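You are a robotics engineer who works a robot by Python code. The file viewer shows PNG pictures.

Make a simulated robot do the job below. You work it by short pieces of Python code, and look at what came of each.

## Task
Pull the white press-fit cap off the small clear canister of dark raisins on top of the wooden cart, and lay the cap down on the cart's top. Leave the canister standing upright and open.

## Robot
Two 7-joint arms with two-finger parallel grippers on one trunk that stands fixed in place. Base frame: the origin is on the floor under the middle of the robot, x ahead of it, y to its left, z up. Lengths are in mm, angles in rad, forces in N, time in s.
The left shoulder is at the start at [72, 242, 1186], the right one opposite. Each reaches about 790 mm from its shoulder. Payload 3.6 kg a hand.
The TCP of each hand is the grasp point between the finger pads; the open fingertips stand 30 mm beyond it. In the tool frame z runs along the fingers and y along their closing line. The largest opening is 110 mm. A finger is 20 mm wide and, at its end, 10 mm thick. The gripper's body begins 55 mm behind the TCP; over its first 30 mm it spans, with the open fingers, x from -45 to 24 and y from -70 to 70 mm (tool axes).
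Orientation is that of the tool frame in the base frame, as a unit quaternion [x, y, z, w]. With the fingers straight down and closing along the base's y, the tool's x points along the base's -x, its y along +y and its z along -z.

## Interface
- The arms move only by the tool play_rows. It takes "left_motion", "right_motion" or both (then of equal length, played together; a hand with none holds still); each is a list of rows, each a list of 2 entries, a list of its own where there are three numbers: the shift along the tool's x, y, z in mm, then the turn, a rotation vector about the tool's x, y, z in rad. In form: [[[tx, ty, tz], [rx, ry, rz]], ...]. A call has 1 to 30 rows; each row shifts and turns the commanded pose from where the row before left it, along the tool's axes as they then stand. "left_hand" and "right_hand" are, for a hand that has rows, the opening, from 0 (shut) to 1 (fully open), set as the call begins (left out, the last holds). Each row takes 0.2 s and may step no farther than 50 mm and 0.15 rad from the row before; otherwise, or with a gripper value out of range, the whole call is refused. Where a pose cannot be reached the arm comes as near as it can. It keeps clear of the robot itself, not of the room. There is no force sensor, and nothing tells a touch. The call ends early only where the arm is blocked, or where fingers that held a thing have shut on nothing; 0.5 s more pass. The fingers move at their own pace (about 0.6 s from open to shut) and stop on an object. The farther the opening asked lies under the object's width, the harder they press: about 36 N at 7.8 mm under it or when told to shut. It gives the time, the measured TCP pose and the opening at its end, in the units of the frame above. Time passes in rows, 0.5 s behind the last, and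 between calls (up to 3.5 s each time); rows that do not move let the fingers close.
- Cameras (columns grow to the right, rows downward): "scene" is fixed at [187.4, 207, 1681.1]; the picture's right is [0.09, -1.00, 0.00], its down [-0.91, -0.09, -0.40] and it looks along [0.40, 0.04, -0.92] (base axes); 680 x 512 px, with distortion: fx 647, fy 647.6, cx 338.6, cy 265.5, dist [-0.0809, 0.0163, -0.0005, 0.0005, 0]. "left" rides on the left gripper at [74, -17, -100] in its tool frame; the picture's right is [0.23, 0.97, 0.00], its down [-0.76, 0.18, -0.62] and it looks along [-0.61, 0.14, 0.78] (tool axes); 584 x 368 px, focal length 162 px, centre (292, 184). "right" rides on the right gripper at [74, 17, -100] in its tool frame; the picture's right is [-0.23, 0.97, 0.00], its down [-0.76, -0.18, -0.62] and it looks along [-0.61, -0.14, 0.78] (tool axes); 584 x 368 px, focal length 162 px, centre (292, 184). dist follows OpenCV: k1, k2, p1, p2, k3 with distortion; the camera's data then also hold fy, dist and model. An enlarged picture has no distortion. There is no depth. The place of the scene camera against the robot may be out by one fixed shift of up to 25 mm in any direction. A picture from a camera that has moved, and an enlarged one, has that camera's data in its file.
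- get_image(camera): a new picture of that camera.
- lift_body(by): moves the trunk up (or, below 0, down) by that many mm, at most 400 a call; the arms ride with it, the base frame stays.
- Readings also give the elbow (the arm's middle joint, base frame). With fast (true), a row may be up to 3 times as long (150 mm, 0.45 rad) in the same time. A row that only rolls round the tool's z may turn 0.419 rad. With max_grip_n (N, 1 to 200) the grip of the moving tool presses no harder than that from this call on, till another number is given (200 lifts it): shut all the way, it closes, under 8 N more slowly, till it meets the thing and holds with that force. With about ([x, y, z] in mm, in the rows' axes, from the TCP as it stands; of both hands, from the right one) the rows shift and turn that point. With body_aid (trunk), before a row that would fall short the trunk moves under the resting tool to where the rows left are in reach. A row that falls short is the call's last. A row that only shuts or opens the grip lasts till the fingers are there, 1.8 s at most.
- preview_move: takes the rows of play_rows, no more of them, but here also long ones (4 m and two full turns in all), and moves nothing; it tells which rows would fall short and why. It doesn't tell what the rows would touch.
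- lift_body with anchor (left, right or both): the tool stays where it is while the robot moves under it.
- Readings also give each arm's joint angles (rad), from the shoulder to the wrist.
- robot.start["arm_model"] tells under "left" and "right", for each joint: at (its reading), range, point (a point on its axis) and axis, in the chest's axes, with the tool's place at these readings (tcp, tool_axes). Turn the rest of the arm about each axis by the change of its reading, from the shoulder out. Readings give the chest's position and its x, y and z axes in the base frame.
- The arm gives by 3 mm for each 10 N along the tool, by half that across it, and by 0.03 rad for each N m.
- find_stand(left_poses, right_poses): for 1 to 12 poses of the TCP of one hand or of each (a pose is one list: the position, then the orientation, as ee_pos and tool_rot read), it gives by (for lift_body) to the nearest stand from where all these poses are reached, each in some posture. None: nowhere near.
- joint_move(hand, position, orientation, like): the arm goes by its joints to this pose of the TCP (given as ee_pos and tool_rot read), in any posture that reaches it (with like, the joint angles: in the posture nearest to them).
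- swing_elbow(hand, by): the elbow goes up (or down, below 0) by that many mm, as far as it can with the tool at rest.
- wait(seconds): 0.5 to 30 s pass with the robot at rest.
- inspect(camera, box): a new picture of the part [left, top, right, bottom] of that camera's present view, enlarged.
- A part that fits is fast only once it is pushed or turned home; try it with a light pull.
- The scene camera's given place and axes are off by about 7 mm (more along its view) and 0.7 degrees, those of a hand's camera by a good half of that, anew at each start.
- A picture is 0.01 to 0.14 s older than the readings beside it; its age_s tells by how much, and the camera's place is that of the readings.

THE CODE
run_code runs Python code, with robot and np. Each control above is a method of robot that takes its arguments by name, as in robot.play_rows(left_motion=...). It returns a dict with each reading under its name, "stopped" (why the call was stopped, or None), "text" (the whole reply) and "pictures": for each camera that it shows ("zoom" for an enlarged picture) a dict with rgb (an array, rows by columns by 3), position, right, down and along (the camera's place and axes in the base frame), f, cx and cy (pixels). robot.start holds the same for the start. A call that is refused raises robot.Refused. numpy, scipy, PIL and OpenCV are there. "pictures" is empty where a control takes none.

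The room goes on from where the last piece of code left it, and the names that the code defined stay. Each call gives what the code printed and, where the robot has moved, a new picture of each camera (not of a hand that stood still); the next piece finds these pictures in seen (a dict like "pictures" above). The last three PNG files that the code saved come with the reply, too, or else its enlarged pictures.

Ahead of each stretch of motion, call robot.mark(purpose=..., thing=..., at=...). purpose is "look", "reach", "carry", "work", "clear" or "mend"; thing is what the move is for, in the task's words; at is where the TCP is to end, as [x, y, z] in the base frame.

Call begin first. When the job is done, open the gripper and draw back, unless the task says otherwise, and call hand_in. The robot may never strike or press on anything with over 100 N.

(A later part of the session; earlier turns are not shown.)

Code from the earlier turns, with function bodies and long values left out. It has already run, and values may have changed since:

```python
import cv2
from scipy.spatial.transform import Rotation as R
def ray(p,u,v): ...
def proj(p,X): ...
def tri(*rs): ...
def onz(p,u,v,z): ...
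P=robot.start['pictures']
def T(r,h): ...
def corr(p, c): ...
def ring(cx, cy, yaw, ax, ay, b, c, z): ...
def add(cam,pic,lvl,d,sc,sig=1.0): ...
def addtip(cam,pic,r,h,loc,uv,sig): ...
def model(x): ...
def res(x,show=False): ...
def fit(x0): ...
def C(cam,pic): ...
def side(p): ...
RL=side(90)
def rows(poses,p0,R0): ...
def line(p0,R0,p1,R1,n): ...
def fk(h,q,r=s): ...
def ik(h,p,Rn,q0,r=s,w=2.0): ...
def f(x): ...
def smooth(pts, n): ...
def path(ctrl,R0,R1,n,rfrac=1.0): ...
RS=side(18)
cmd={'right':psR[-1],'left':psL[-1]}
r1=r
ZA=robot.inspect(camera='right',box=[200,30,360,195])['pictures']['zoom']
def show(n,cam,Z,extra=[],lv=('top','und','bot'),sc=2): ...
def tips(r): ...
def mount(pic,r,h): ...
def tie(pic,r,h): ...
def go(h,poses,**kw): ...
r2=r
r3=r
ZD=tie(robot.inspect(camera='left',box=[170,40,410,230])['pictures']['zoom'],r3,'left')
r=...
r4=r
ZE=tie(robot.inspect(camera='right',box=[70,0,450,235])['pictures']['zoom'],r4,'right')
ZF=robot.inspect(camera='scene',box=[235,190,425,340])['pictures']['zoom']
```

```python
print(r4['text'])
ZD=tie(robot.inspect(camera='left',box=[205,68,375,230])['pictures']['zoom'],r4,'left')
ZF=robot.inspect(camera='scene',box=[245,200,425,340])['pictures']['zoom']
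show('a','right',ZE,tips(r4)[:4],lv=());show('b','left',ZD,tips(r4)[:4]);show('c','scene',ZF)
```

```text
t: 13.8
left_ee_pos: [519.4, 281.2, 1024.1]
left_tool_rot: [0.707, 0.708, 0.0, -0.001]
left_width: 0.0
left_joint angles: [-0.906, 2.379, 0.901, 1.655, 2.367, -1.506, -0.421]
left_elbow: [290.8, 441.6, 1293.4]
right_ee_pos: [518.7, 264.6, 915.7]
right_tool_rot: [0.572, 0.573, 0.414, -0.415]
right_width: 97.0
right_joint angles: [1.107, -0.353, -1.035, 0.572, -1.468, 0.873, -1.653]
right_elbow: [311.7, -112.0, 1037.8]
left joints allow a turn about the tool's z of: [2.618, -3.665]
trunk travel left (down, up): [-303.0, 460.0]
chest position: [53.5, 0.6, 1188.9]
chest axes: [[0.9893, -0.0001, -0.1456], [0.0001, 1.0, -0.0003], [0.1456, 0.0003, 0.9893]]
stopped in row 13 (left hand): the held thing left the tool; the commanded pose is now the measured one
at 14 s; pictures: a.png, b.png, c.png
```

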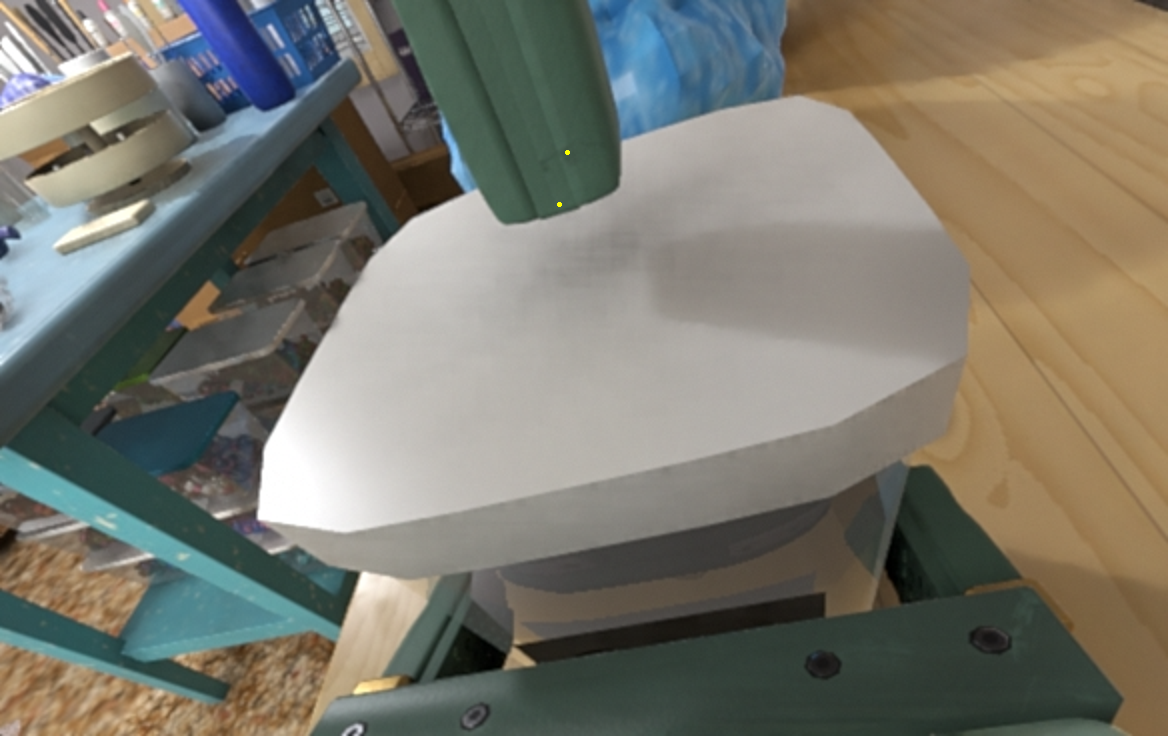

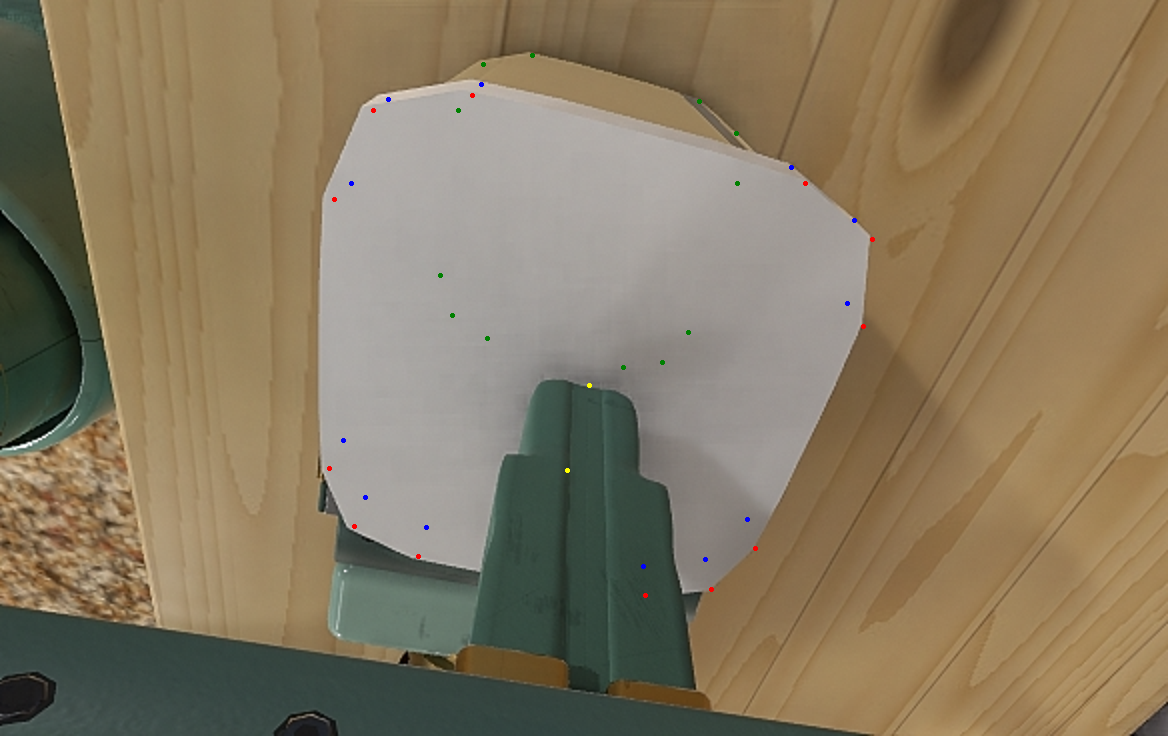

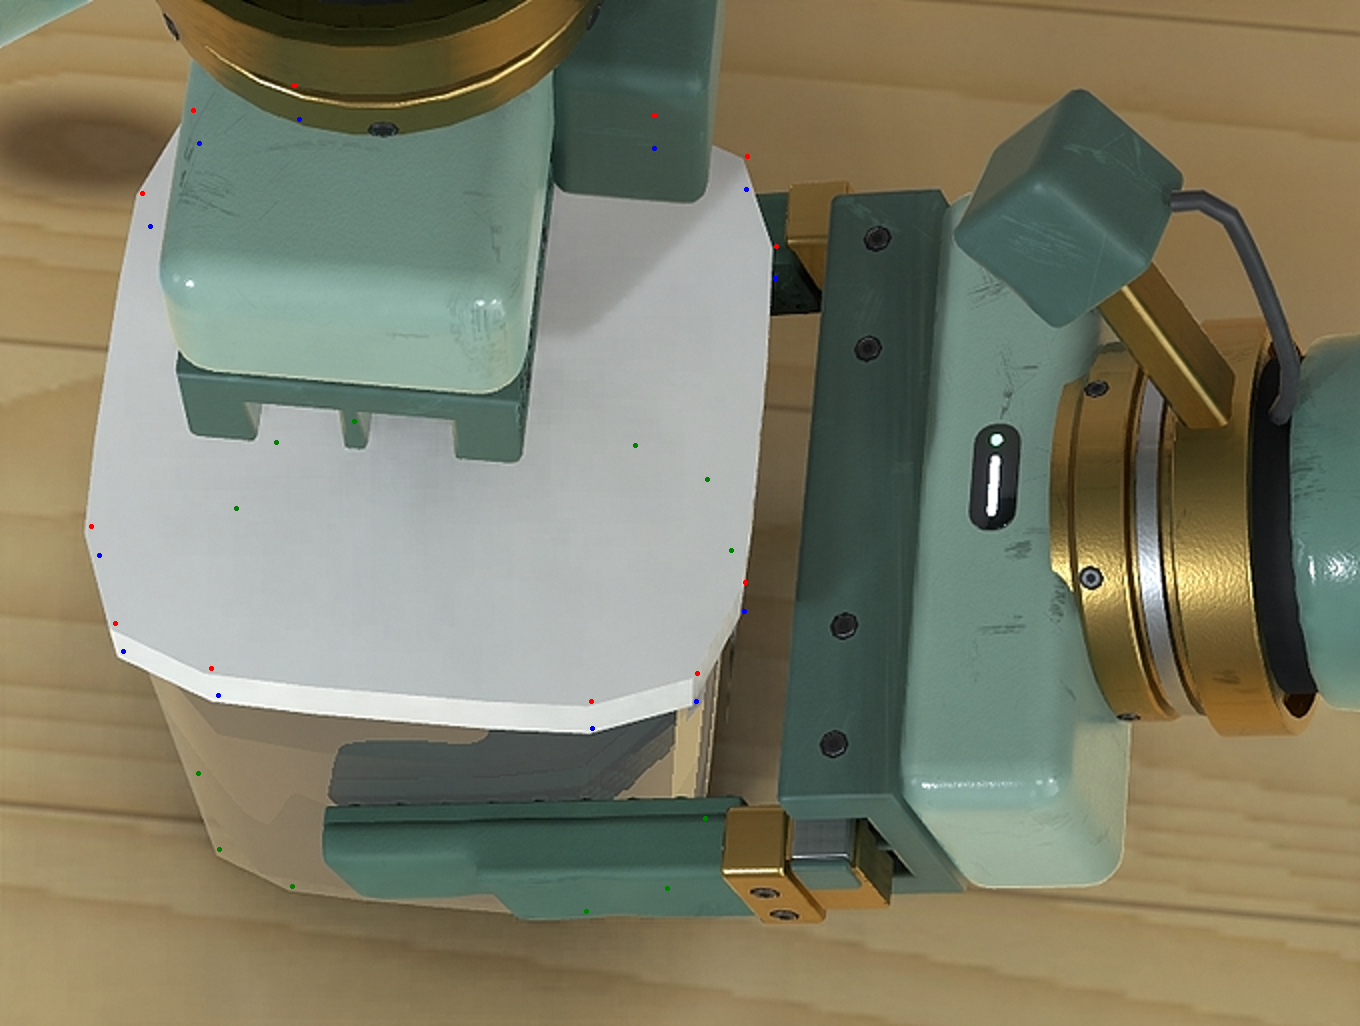

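```python
cmd['left']=(np.array([519.4,281.2,1024.1]),RL)
robot.mark(purpose='mend',thing='white press-fit cap',at=[518.4,280.7,987])
r=go('left',[(np.array([519.0,281.0,1023.]),RL),(np.array([518.6,280.8,1021.5]),RL),(np.array([518.3,280.7,1020.]),RL)],left_hand=1)
if r['left_width']>109.5 and abs(r['left_ee_pos'][0]-518.4)<1.3:
    r=go('left',[(np.array([518.3,280.7,z]),RL) for z in (1013.,1006,999,992,987)])
r5=r
ZE=tie(robot.inspect(camera='right',box=[70,0,450,235])['pictures']['zoom'],r5,'right')
ZF=robot.inspect(camera='scene',box=[245,240,365,340])['pictures']['zoom']
```

```text
None 14.6 [('left_ee_pos', [518.1, 279.7, 1018.2]), ('left_tool_rot', [0.706, 0.708, -0.002, -0.001]), ('left_width', 109.6), ('right_ee_pos', [518.6, 264.6, 915.8]), ('right_tool_rot', [0.572, 0.573, 0.414, -0.415]), ('right_width', 97.0)]
None 16.0 [('left_ee_pos', [518.7, 280.2, 987.9]), ('left_tool_rot', [0.706, 0.708, -0.001, -0.002]), ('left_width', 109.6), ('right_ee_pos', [518.6, 264.6, 915.8]), ('right_tool_rot', [0.572, 0.573, 0.415, -0.415]), ('right_width', 97.0)]
at 16 s; pictures: scene, left, 053_zoom.png, 054_zoom.png
```

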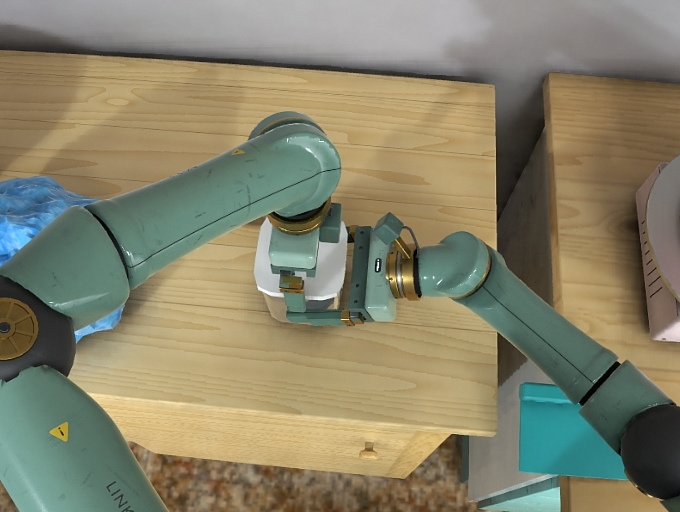

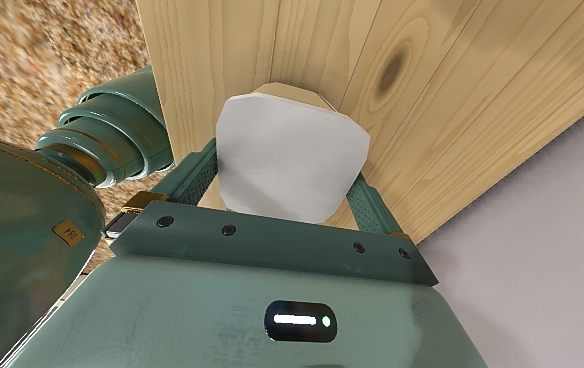

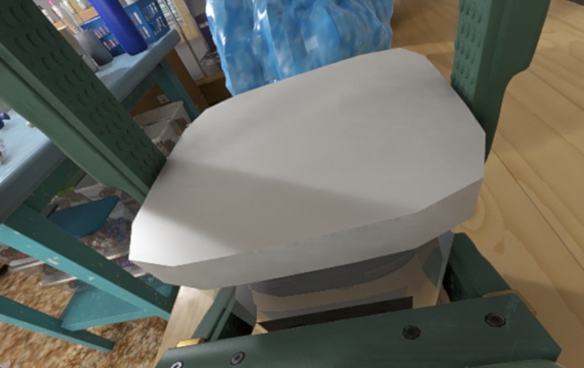

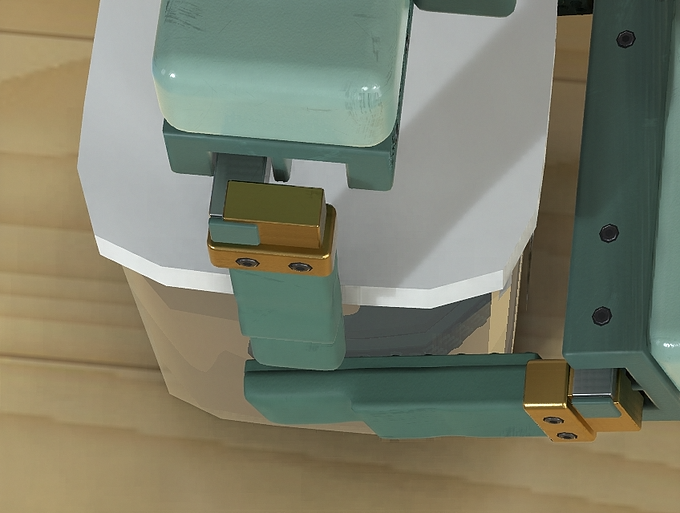

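```python
robot.mark(purpose='work',thing='white press-fit cap',at=[518.5,280.5,998])
r=go('left',[cmd['left']],left_hand=0)
L0=robot.inspect(camera='left',box=[180,70,400,230])['pictures']['zoom']
if r['stopped'] is None and 99.5<r['left_width']<108:
    p0=cmd['left'][0]
    r=go('left',[(p0+[0,0,dz],RL) for dz in (2,4,6,8,10)])
r6=r
L1=robot.inspect(camera='left',box=[180,70,400,230])['pictures']['zoom']
ZE=tie(robot.inspect(camera='right',box=[70,0,450,235])['pictures']['zoom'],r6,'right')
```

```text
None 16.9 [('left_ee_pos', [518.8, 280.5, 987.9]), ('left_tool_rot', [0.706, 0.708, -0.001, -0.001]), ('left_width', 104.5), ('right_ee_pos', [518.7, 264.6, 915.7]), ('right_tool_rot', [0.573, 0.573, 0.414, -0.415]), ('right_width', 97.0)]
None 18.2 [('left_ee_pos', [518.0, 280.7, 996.7]), ('left_tool_rot', [0.706, 0.708, -0.001, 0.001]), ('left_width', 104.5), ('right_ee_pos', [518.6, 264.6, 915.8]), ('right_tool_rot', [0.572, 0.573, 0.414, -0.415]), ('right_width', 97.0)]
at 18 s; pictures: scene, left, 057_zoom.png, 059_zoom.png, 060_zoom.png
```

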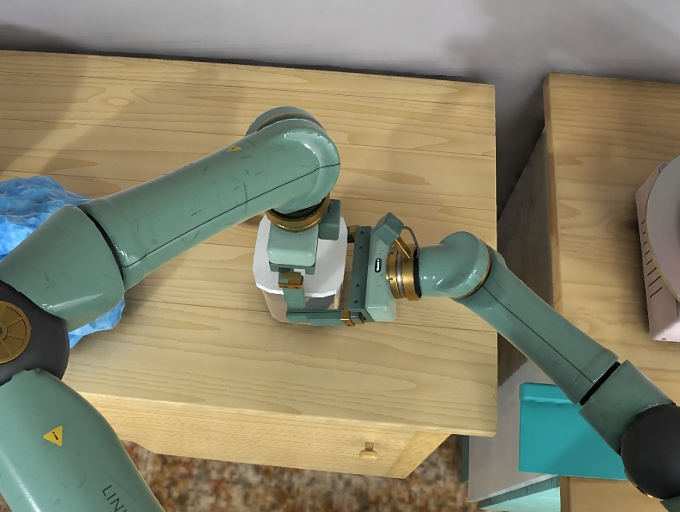

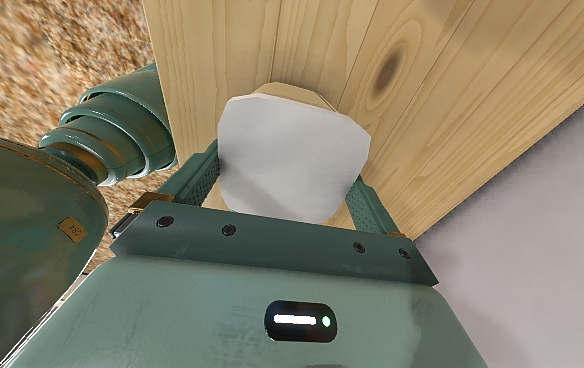

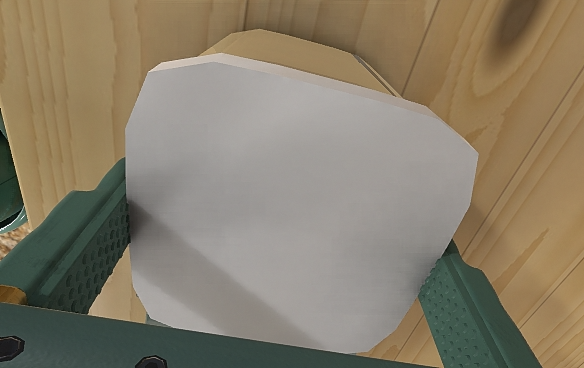

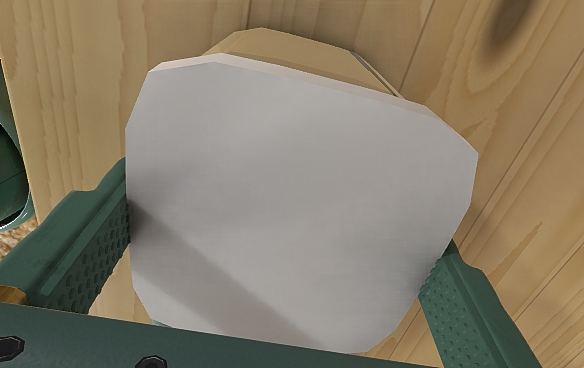

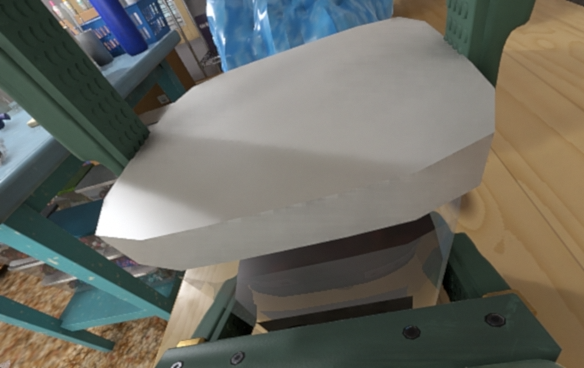

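```python
robot.mark(purpose='work',thing='white press-fit cap',at=[518.5,282,1040])
p0=cmd['left'][0]
r=go('left',[(p0+[0,dy,dz],RL) for dy,dz in ((0,4),(0,10),(0,18),(0,27),(1,36),(2,43))])
r7=r
ZE=tie(robot.get_image(camera='right')['pictures']['right'],r7,'right')
show('a','right',ZE,lv=())
def blue(pic):
    h=cv2.cvtColor(pic['rgb'],cv2.COLOR_RGB2HSV)
    b=((h[...,0]>95)&(h[...,0]<115)&(h[...,1]>50)).astype(np.uint8)
    g=((h[...,0]>60)&(h[...,0]<=95)&(h[...,1]>30)).astype(np.uint8)
    return cv2.morphologyEx(b,cv2.MORPH_CLOSE,np.ones((7,7))),g
G=np.stack(np.meshgrid(np.arange(360,760,6),np.arange(380,800,6),np.arange(860,1150,8),indexing='ij'),-1).reshape(-1,3).astype(float)
keep=np.ones(len(G),bool)
for cam,pic in (('left',P['left']),('right',P['right']),('right',tie(r1['pictures']['right'],r1,'right') if r1['pictures'] else ZA)):
    b,g=blue(pic);n,lab,st,_=cv2.connectedComponentsWithStats(b)
    c=proj(C(cam,pic),[520,560,960])[0].astype(int).clip(0,[583,367]);k=lab[c[1],c[0]] or 1+np.argmax(st[1:,4])
    m=np.zeros_like(b);cv2.fillConvexPoly(m,cv2.convexHull(np.argwhere(lab==k)[:,::-1].astype(np.int32)),1)
    uv=proj(C(cam,pic),G).round().astype(int);ins=(uv[:,0]>=0)&(uv[:,0]<584)&(uv[:,1]>=0)&(uv[:,1]<368)
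    ok=np.ones(len(G),bool);ok[ins]=m[uv[ins,1],uv[ins,0]]>0;keep&=ok
K=G[keep]
for z in (868,908,948,988,1028,1068):
    k=K[K[:,2]==z];print(z,[(x,int(k[abs(k[:,0]-x)<=9,1].min()) if (abs(k[:,0]-x)<=9).any() else None) for x in range(380,700,30)])
S=C('scene',P['scene'])
for z in (860,920,980): print(z,[onz(S,u,v,z)[:2].round().tolist() for u,v in ((60,354),(112,328),(124,295),(140,264),(62,187),(48,177))])
```

```text
None 19.7 [('left_ee_pos', [518.1, 281.8, 1040.6]), ('left_tool_rot', [0.706, 0.708, 0.0, 0.001]), ('left_width', 104.5), ('right_ee_pos', [518.6, 264.5, 915.7]), ('right_tool_rot', [0.573, 0.572, 0.415, -0.415]), ('right_width', 97.0)]
868 [(380, None), (410, 692), (440, 692), (470, 692), (500, 692), (530, 692), (560, 692), (590, 692), (620, 698), (650, 758), (680, 728)]
908 [(380, 620), (410, 566), (440, 560), (470, 560), (500, 560), (530, 560), (560, 560), (590, 560), (620, 632), (650, 662), (680, None)]
948 [(380, 632), (410, 524), (440, 494), (470, 488), (500, 488), (530, 500), (560, 518), (590, 560), (620, 644), (650, None), (680, None)]
988 [(380, 530), (410, 500), (440, 482), (470, 476), (500, 488), (530, 506), (560, 548), (590, None), (620, None), (650, None), (680, None)]
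1028 [(380, 494), (410, 476), (440, 470), (470, 476), (500, 494), (530, 536), (560, None), (590, None), (620, None), (650, None), (680, None)]
1068 [(380, 470), (410, 464), (440, 464), (470, 476), (500, 524), (530, None), (560, None), (590, None), (620, None), (650, None), (680, None)]
860 [[400.0, 592.0], [442.0, 531.0], [489.0, 525.0], [537.0, 513.0], [648.0, 656.0], [663.0, 682.0]]
920 [[385.0, 564.0], [424.0, 507.0], [468.0, 502.0], [512.0, 491.0], [615.0, 623.0], [629.0, 647.0]]
980 [[371.0, 536.0], [406.0, 484.0], [447.0, 479.0], [487.0, 469.0], [582.0, 590.0], [595.0, 612.0]]
at 20 s; pictures: scene, left, a.png
```

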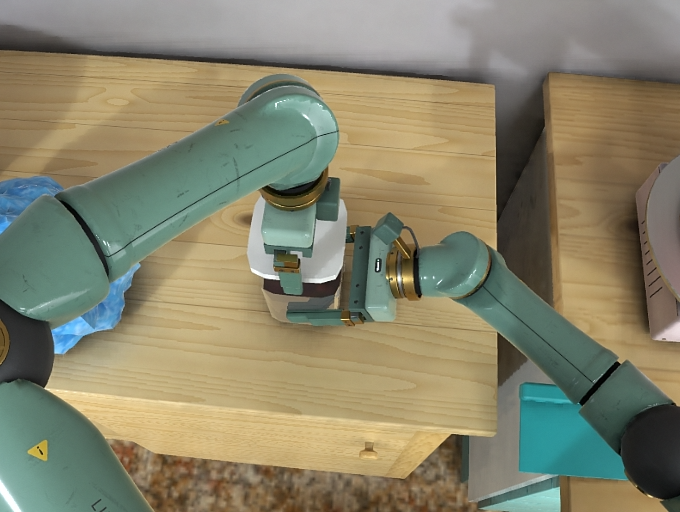

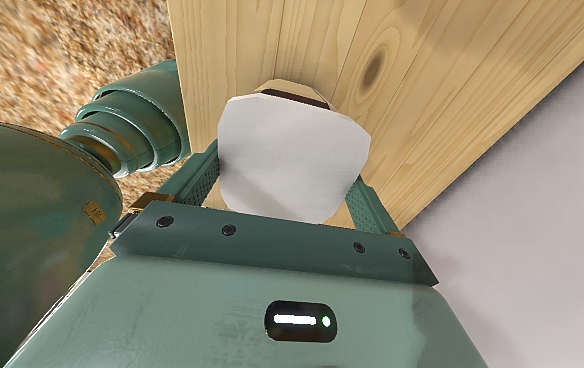

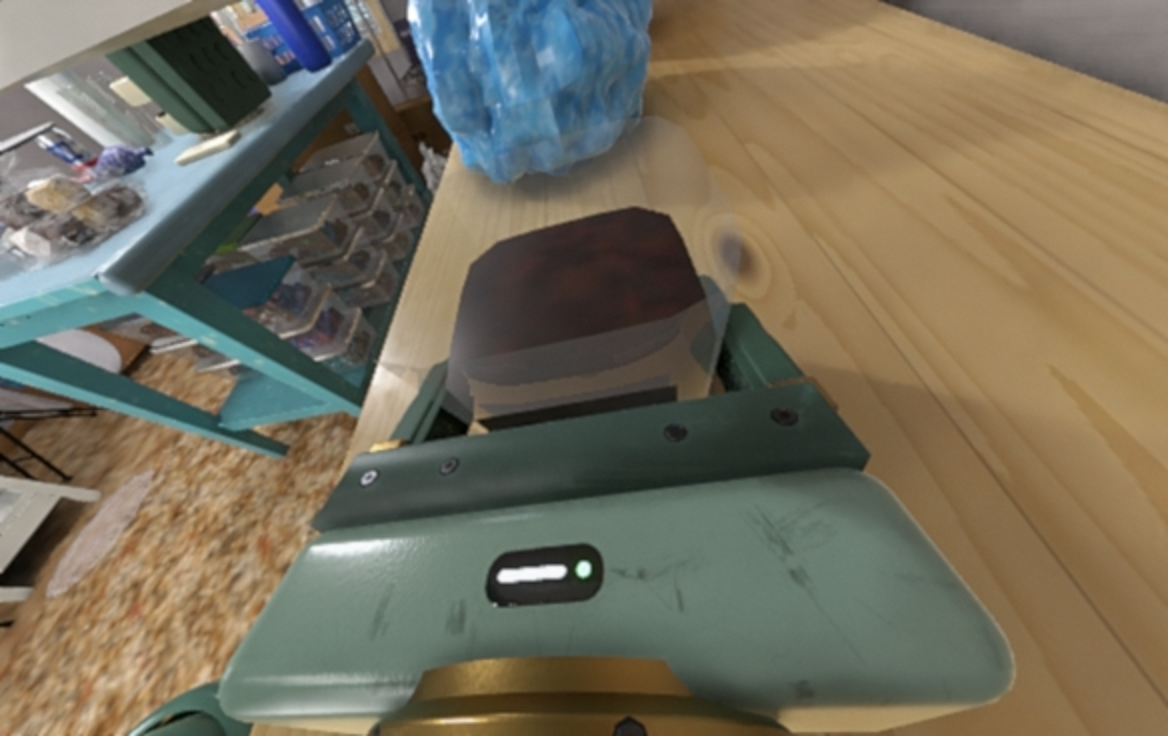

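```python
ZG=tie(robot.inspect(camera='right',box=[0,0,160,100])['pictures']['zoom'],r7,'right')
show('a','right',ZG,tips(r7)[:4],lv=())
PL=tie(robot.get_image(camera='left')['pictures']['left'],r7,'left')
def knot(pic,u,v,rad):
    g=cv2.GaussianBlur(pic['rgb'].astype(float).mean(2),(0,0),1);yy,xx=np.mgrid[:g.shape[0],:g.shape[1]]
    m=np.hypot(xx-u,yy-v)<rad;t=g[m].min()+0.5*(np.median(g[m])-g[m].min());w=np.clip(t-g,0,None)*m
    return (w*xx).sum()/w.sum()+.5,(w*yy).sum()/w.sum()+.5
rs=[ray(C(c,p),*knot(p,u,v,rad)) for c,p,u,v,rad in (('left',PL,374,70,24),('left',P['left'],256,172,14),('right',ZA,444,180,40),('right',ZE,366,126,15))]
print('knot',tri(*rs),tri(*rs[:3]))
print('edge',[onz(C('right',ZE),u/2,v/2,858).round(1) for u,v in ((455,145),(400,300),(352,440))],[onz(C('left',PL),u,v,858).round(1) for u,v in ((168,10),(190,150))])
goal=np.array([603,408,897.])
psC=path([cmd['left'][0],[560,360,1045],[603,415,1045],[603,408,990],goal],RL,RL,14)
for p,_ in psC: print(p.round())
print(robot.preview_move(left_motion=rows(psC+[(goal+[0,0,-10],RL),(goal+[10,0,-10],RL)],*cmd['left']))['text'])
q=np.array(r7['left_joint angles'])
for i,(p,Rn) in enumerate(psC):
    q,e=ik('left',p,Rn,q)
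    if i%3==1: pts=fk('left',q)[2];print(p.round(),q.round(2),round(e,1),'elbow',pts[3].round(),'wrist',pts[5].round())
```

```text
knot (array([621.1, 364.1, 855.5]), [1.1, 0.3, 2.7, 3.5]) (array([619.2, 364.5, 858. ]), [0.2, 0.2, 0.1])
edge [array([356.7, 697.8, 858. ]), array([351.9, 403.2, 858. ]), array([351.2, 276.3, 858. ])] [array([350.8, 363.5, 858. ]), array([349.1, 175.9, 858. ])]
[ 525.  296. 1041.]
[ 535.  312. 1041.]
[ 545.  330. 1042.]
[ 557.  348. 1040.]
[ 568.  365. 1037.]
[ 578.  379. 1031.]
[ 587.  391. 1022.]
[ 594.  399. 1009.]
[598. 404. 992.]
[601. 407. 973.]
[602. 408. 952.]
[603. 408. 932.]
[603. 408. 913.]
[603. 408. 897.]
left hand would fall short: row 13, 14, 15, 16 (row 13: joint 1, 2 at its end (1 is at the shoulder); short by 8.0 mm and 0.0 rad; another posture of the arm reaches the last pose; with body_aid the robot looks for a place from which the rows are in reach)
[ 535.  312. 1041.] [-0.88  2.36  0.88  1.55  2.43 -1.57 -0.52] 0.0 elbow [ 285.  445. 1293.] wrist [ 535.  312. 1232.]
[ 568.  365. 1037.] [-0.96  2.37  0.91  1.3   2.46 -1.62 -0.71] 0.0 elbow [ 294.  443. 1277.] wrist [ 568.  365. 1227.]
[ 594.  399. 1009.] [-1.09  2.41  0.94  1.08  2.47 -1.61 -0.88] 0.0 elbow [ 311.  434. 1251.] wrist [ 594.  399. 1199.]
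[602. 408. 952.] [-1.15  2.49  0.74  0.98  2.56 -1.4  -1.06] 0.0 elbow [ 328.  415. 1236.] wrist [ 602.  408. 1142.]
[603. 408. 897.] [-1.15  2.57  0.47  1.02  2.68 -1.11 -1.22] 10.4 elbow [ 338.  400. 1234.] wrist [ 590.  408. 1091.]
at 20 s; pictures: scene, a.png
```

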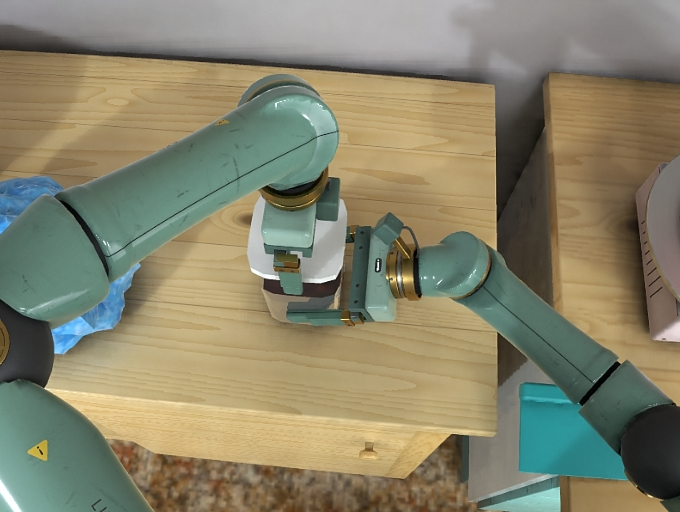

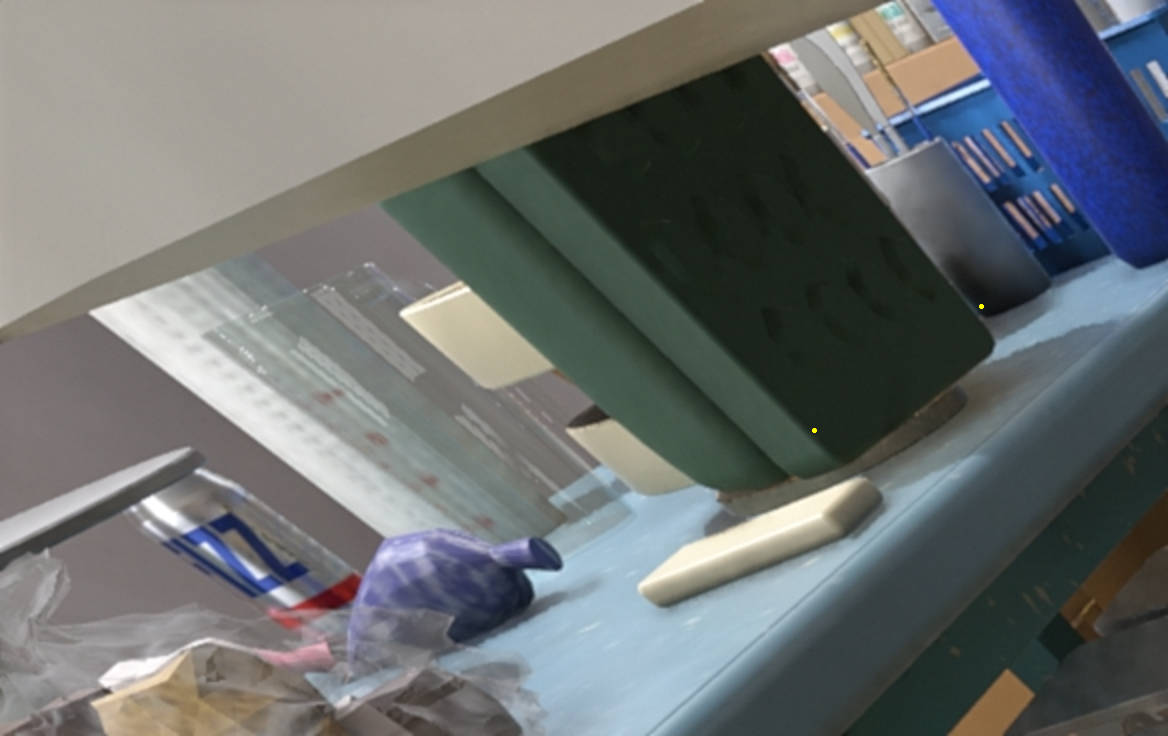

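```python
from scipy.spatial import cKDTree
tree=cKDTree(K[K[:,2]<1110])
def box(x0,x1,y0,y1,z0,z1): return np.stack(np.meshgrid(np.linspace(x0,x1,9),np.linspace(y0,y1,13),np.linspace(z0,z1,5)),-1).reshape(-1,3)
parts={'cap':np.array(list(ring(0,0,0,52.2,52.2,22,6,12).values())+[[52,0,12],[-52,0,12]]),'fing':box(-13,13,-70,70,-55,30),'body':box(-45,24,-75,75,-130,-55),'cam':box(52,105,-42,8,-135,-85)}
def dcan(W):
    d=np.maximum(np.abs(W-[519,280.5,913])-[51,51,56],0);return np.linalg.norm(d,axis=1).min()
for x,y,yaw in ((580,408,0),(575,410,-12),(565,410,-20),(420,390,90),(425,395,0),(520,135,0)):
    Rg=R.from_euler('z',yaw,degrees=True)*RL
    ps=line(*cmd['left'],[x,y,1030],Rg,12)+[(np.array([x,y,z],float),Rg) for z in (980,930,900,889,880,870)]
    cl={n:(round(min(tree.query(Rg.apply(p)+[x,y,z])[0].min() for z in range(889,1040,10))),round(min(dcan(Rg.apply(p)+[x,y,z]) for z in range(889,1040,10)))) for n,p in parts.items()}
    print(x,y,yaw,cl,robot.preview_move(left_motion=rows(ps,*cmd['left']))['text'])
```

```text
580 408 0 {'cap': (44, 24), 'fing': (66, 64), 'body': (54, 32), 'cam': (5, 129)} left hand would fall short: row 18 (row 18: joint 1, 2 at its end (1 is at the shoulder); short by 10.0 mm and 0.0 rad; another posture of the arm reaches the last pose; with body_aid the robot looks for a place from which the rows are in reach)
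575 410 -12 {'cap': (37, 28), 'fing': (50, 65), 'body': (39, 33), 'cam': (13, 130)} every row is in reach
565 410 -20 {'cap': (32, 20), 'fing': (40, 59), 'body': (29, 28), 'cam': (15, 126)} every row is in reach
420 390 90 {'cap': (28, 12), 'fing': (2, 35), 'body': (1, 3), 'cam': (56, 101)} every row is in reach
425 395 0 {'cap': (23, 17), 'fing': (44, 50), 'body': (33, 18), 'cam': (0, 121)} every row is in reach
520 135 0 {'cap': (282, 42), 'fing': (306, 82), 'body': (295, 70), 'cam': (221, 5)} left hand would fall short: row 10, 11, 12, 13, 14, 15, 17 (row 10: joint 1, 2 at its end (1 is at the shoulder); short by 4.0 mm and 0.0 rad; the last pose is in reach with the trunk moved by -100.0 mm; with body_aid the robot looks for a place from which the rows are in reach)
at 20 s; pictures: scene
```

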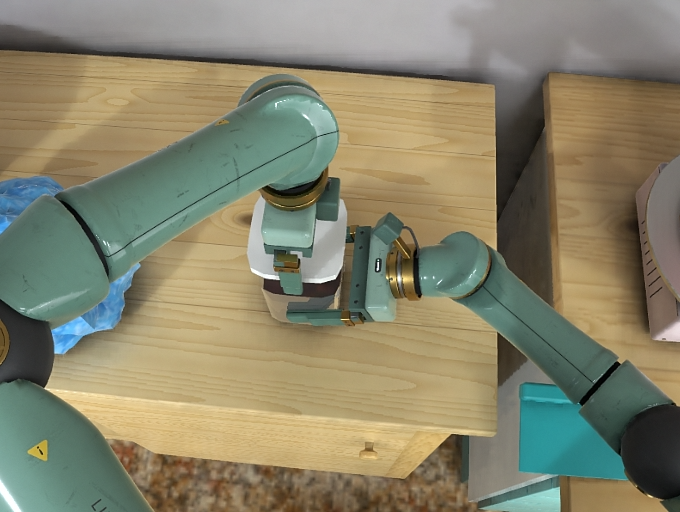

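```python
Rg=R.from_euler('z',-28,degrees=True)*RL
goal=np.array([578,410,890.])
psC=path([cmd['left'][0],[550,370,1048],[580,420,1050],[578,410,1000],goal+[0,0,9]],RL,Rg,14,0.65)+[(goal+[0,0,3],Rg),(goal,Rg)]
cl={n:(round(min(tree.query(Rn.apply(p)+c)[0].min() for c,Rn in psC)),round(min(dcan(Rn.apply(p)+c) for c,Rn in psC))) for n,p in parts.items()}
pv=robot.preview_move(left_motion=rows(psC,*cmd['left']))['text'];print(cl,pv)
if 'every row' in pv and min(min(v) for v in cl.values())>=18:
    robot.mark(purpose='carry',thing='white press-fit cap',at=goal.tolist())
    r8=go('left',psC);print(r8['text'])
```

```text
{'cap': (38, 20), 'fing': (40, 42), 'body': (30, 28), 'cam': (38, 127)} every row is in reach
None 23.2 [('left_ee_pos', [576.3, 410.4, 890.8]), ('left_tool_rot', [0.857, 0.515, 0.0, 0.001]), ('left_width', 104.5), ('right_ee_pos', [518.7, 264.5, 915.7]), ('right_tool_rot', [0.573, 0.572, 0.415, -0.415]), ('right_width', 97.0)]
t: 23.2
left_ee_pos: [576.3, 410.4, 890.8]
left_tool_rot: [0.857, 0.515, 0.0, 0.001]
left_width: 104.5
left_joint angles: [-1.157, 2.505, 0.529, 1.101, 2.581, -1.122, -1.642]
left_elbow: [331.1, 413.8, 1232.6]
right_ee_pos: [518.7, 264.5, 915.7]
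right_tool_rot: [0.573, 0.572, 0.415, -0.415]
right_width: 97.0
right_joint angles: [1.107, -0.349, -1.035, 0.581, -1.47, 0.869, -1.646]
right_elbow: [314.2, -113.2, 1033.5]
left joints allow a turn about the tool's z of: [1.222, -4.712]
trunk travel left (down, up): [-303.0, 460.0]
chest position: [53.2, -0.4, 1187.5]
chest axes: [[0.9893, 0.0, -0.1462], [-0.0001, 1.0, -0.0002], [0.1462, 0.0002, 0.9893]]
at 23 s; pictures: scene, left
```

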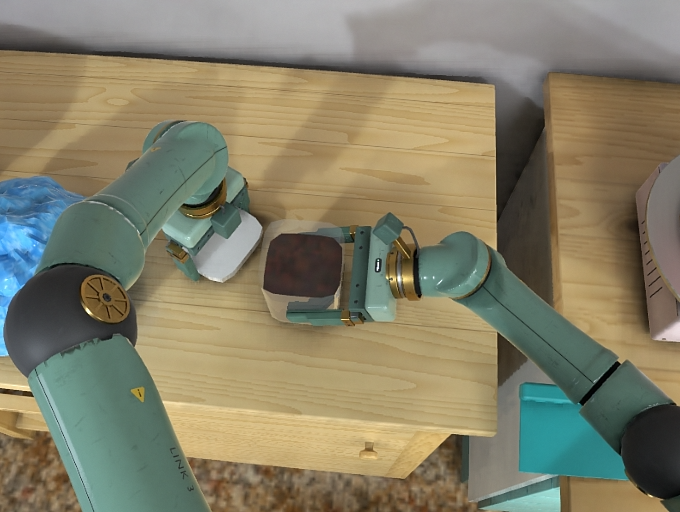

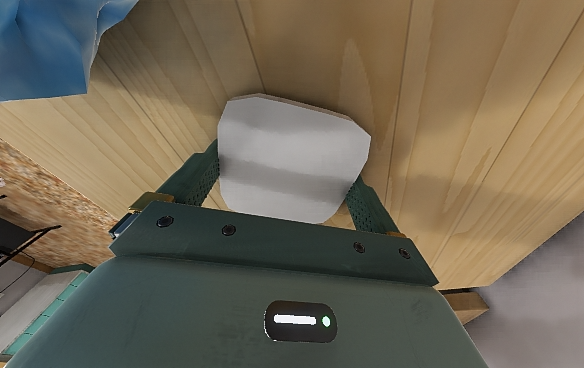

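```python
robot.mark(purpose='clear',thing='white press-fit cap and the open canister',at=[560,400,1060])
zero=[[[0,0,0],[0,0,0]]]
r9=robot.play_rows(left_motion=zero,right_motion=zero,left_hand=1,right_hand=1);print(r9['text'])
robot.inspect(camera='scene',box=[150,180,400,345]);
```

```text
t: 23.9
left_ee_pos: [577.3, 408.5, 889.6]
left_tool_rot: [0.858, 0.514, 0.0, 0.001]
left_width: 110.1
left_joint angles: [-1.155, 2.505, 0.529, 1.105, 2.578, -1.121, -1.639]
left_elbow: [331.1, 413.8, 1232.6]
right_ee_pos: [518.5, 264.1, 916.0]
right_tool_rot: [0.572, 0.572, 0.416, -0.416]
right_width: 109.8
right_joint angles: [1.105, -0.346, -1.037, 0.588, -1.47, 0.869, -1.641]
right_elbow: [314.2, -113.2, 1033.5]
left joints allow a turn about the tool's z of: [1.222, -4.712]
right joints allow a turn about the tool's z of: [4.712, -1.222]
trunk travel left (down, up): [-303.0, 460.0]
chest position: [53.0, -0.5, 1187.5]
chest axes: [[0.9893, 0.0, -0.146], [0.0, 1.0, -0.0002], [0.146, 0.0002, 0.9893]]
at 24 s; pictures: scene, right, left, 080_zoom.png
```

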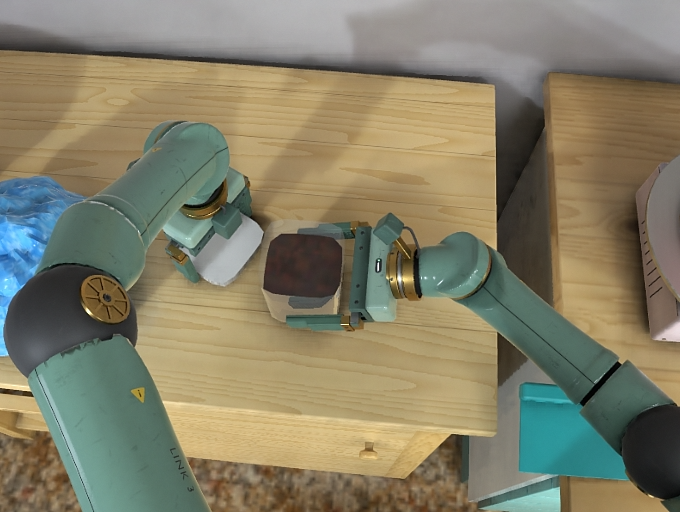

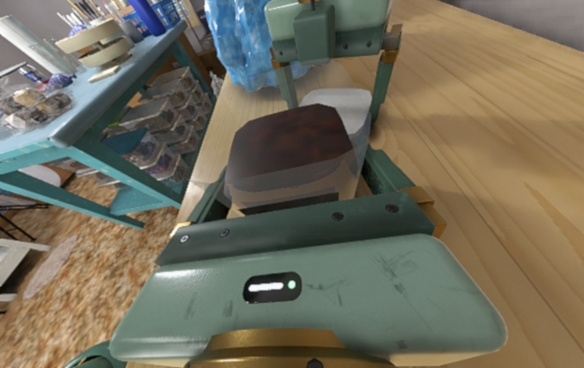

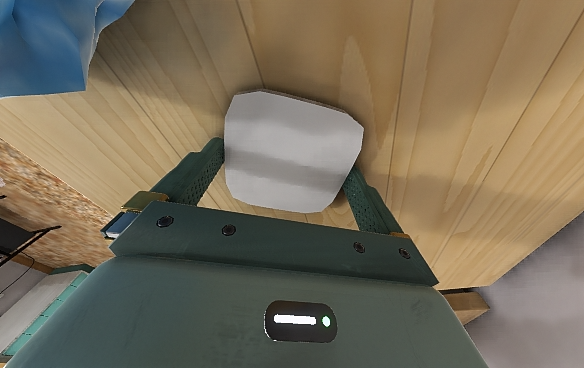

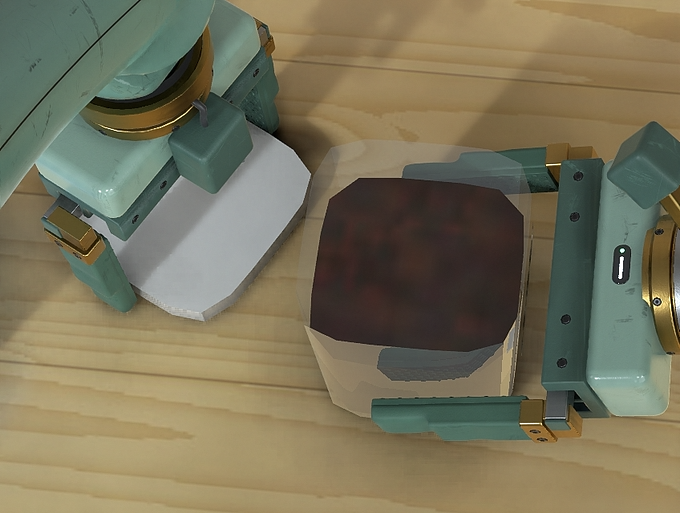

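```python
pL=path([cmd['left'][0],[578,410,940],[578,410,1070]],Rg,Rg,8)
pR=path([cmd['right'][0],[518.5,225,922],[518.5,175,940],[515,155,975]],RS,RS,8)
mL,mR=rows(pL,*cmd['left']),rows(pR,*cmd['right'])
pv=robot.preview_move(left_motion=mL,right_motion=mR)['text'];print(pv)
if 'every row' in pv:
    robot.mark(purpose='clear',thing='white press-fit cap and the open canister',at=[578,410,1070])
    r10=robot.play_rows(left_motion=mL,right_motion=mR);print(r10['text'])
    robot.inspect(camera='scene',box=[130,170,400,350]);robot.inspect(camera='right',box=[190,10,400,200])
```

```text
every row is in reach
t: 26.1
left_ee_pos: [576.2, 408.6, 1070.8]
left_tool_rot: [0.857, 0.515, 0.0, 0.001]
left_width: 110.2
left_joint angles: [-0.878, 2.395, 0.778, 1.148, 2.604, -1.676, -1.358]
left_elbow: [289.2, 440.3, 1294.6]
right_ee_pos: [515.2, 153.1, 974.4]
right_tool_rot: [0.572, 0.572, 0.415, -0.416]
right_width: 109.8
right_joint angles: [1.094, 0.119, -1.107, 1.288, -1.58, 0.86, -1.201]
right_elbow: [333.9, -250.7, 1016.4]
left joints allow a turn about the tool's z of: [1.745, -4.538]
right joints allow a turn about the tool's z of: [4.189, -1.745]
trunk travel left (down, up): [-303.0, 460.0]
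chest position: [53.3, 0.1, 1190.2]
chest axes: [[0.9894, 0.0, -0.1453], [0.0, 1.0, -0.0002], [0.1453, 0.0002, 0.9894]]
at 26 s; pictures: scene, right, left, 084_zoom.png, 085_zoom.png
```

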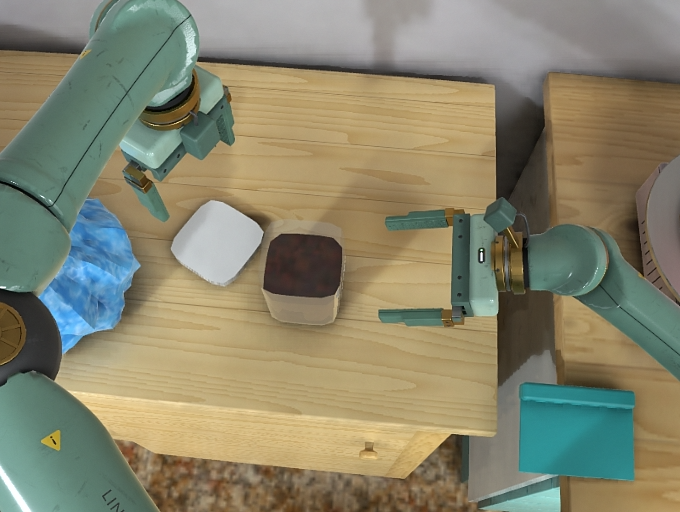

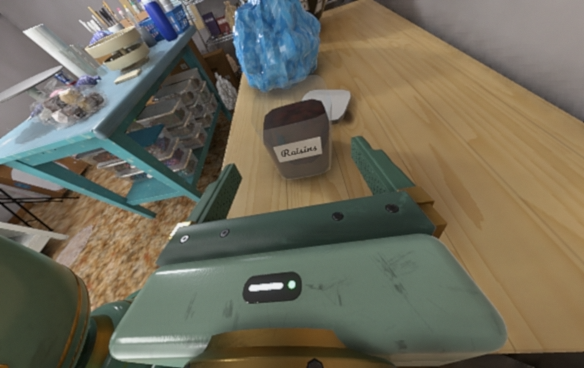

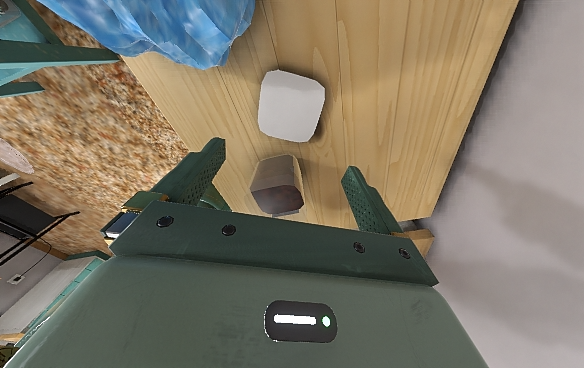

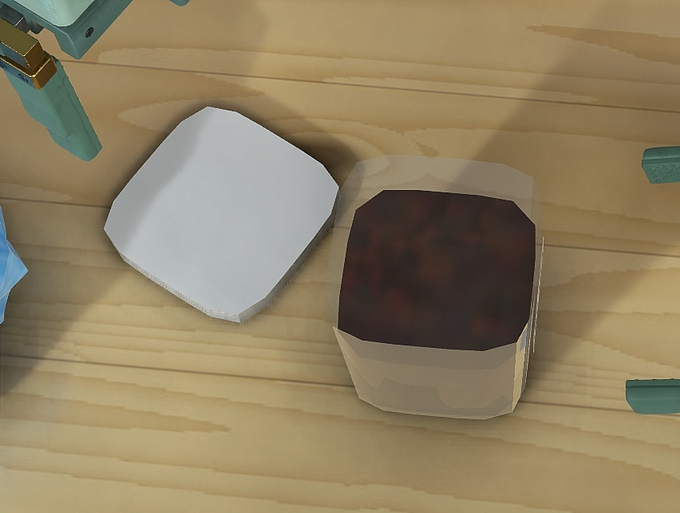

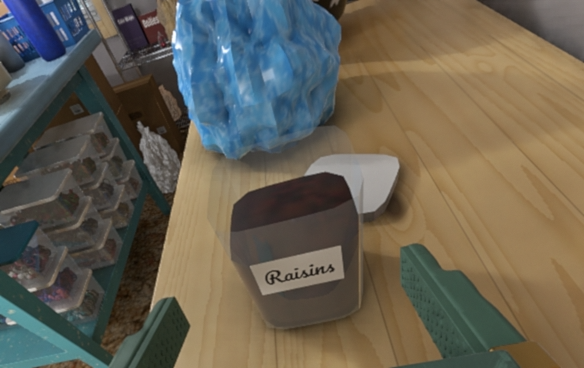

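Request:
hand_in()

```text
Handed in.
```

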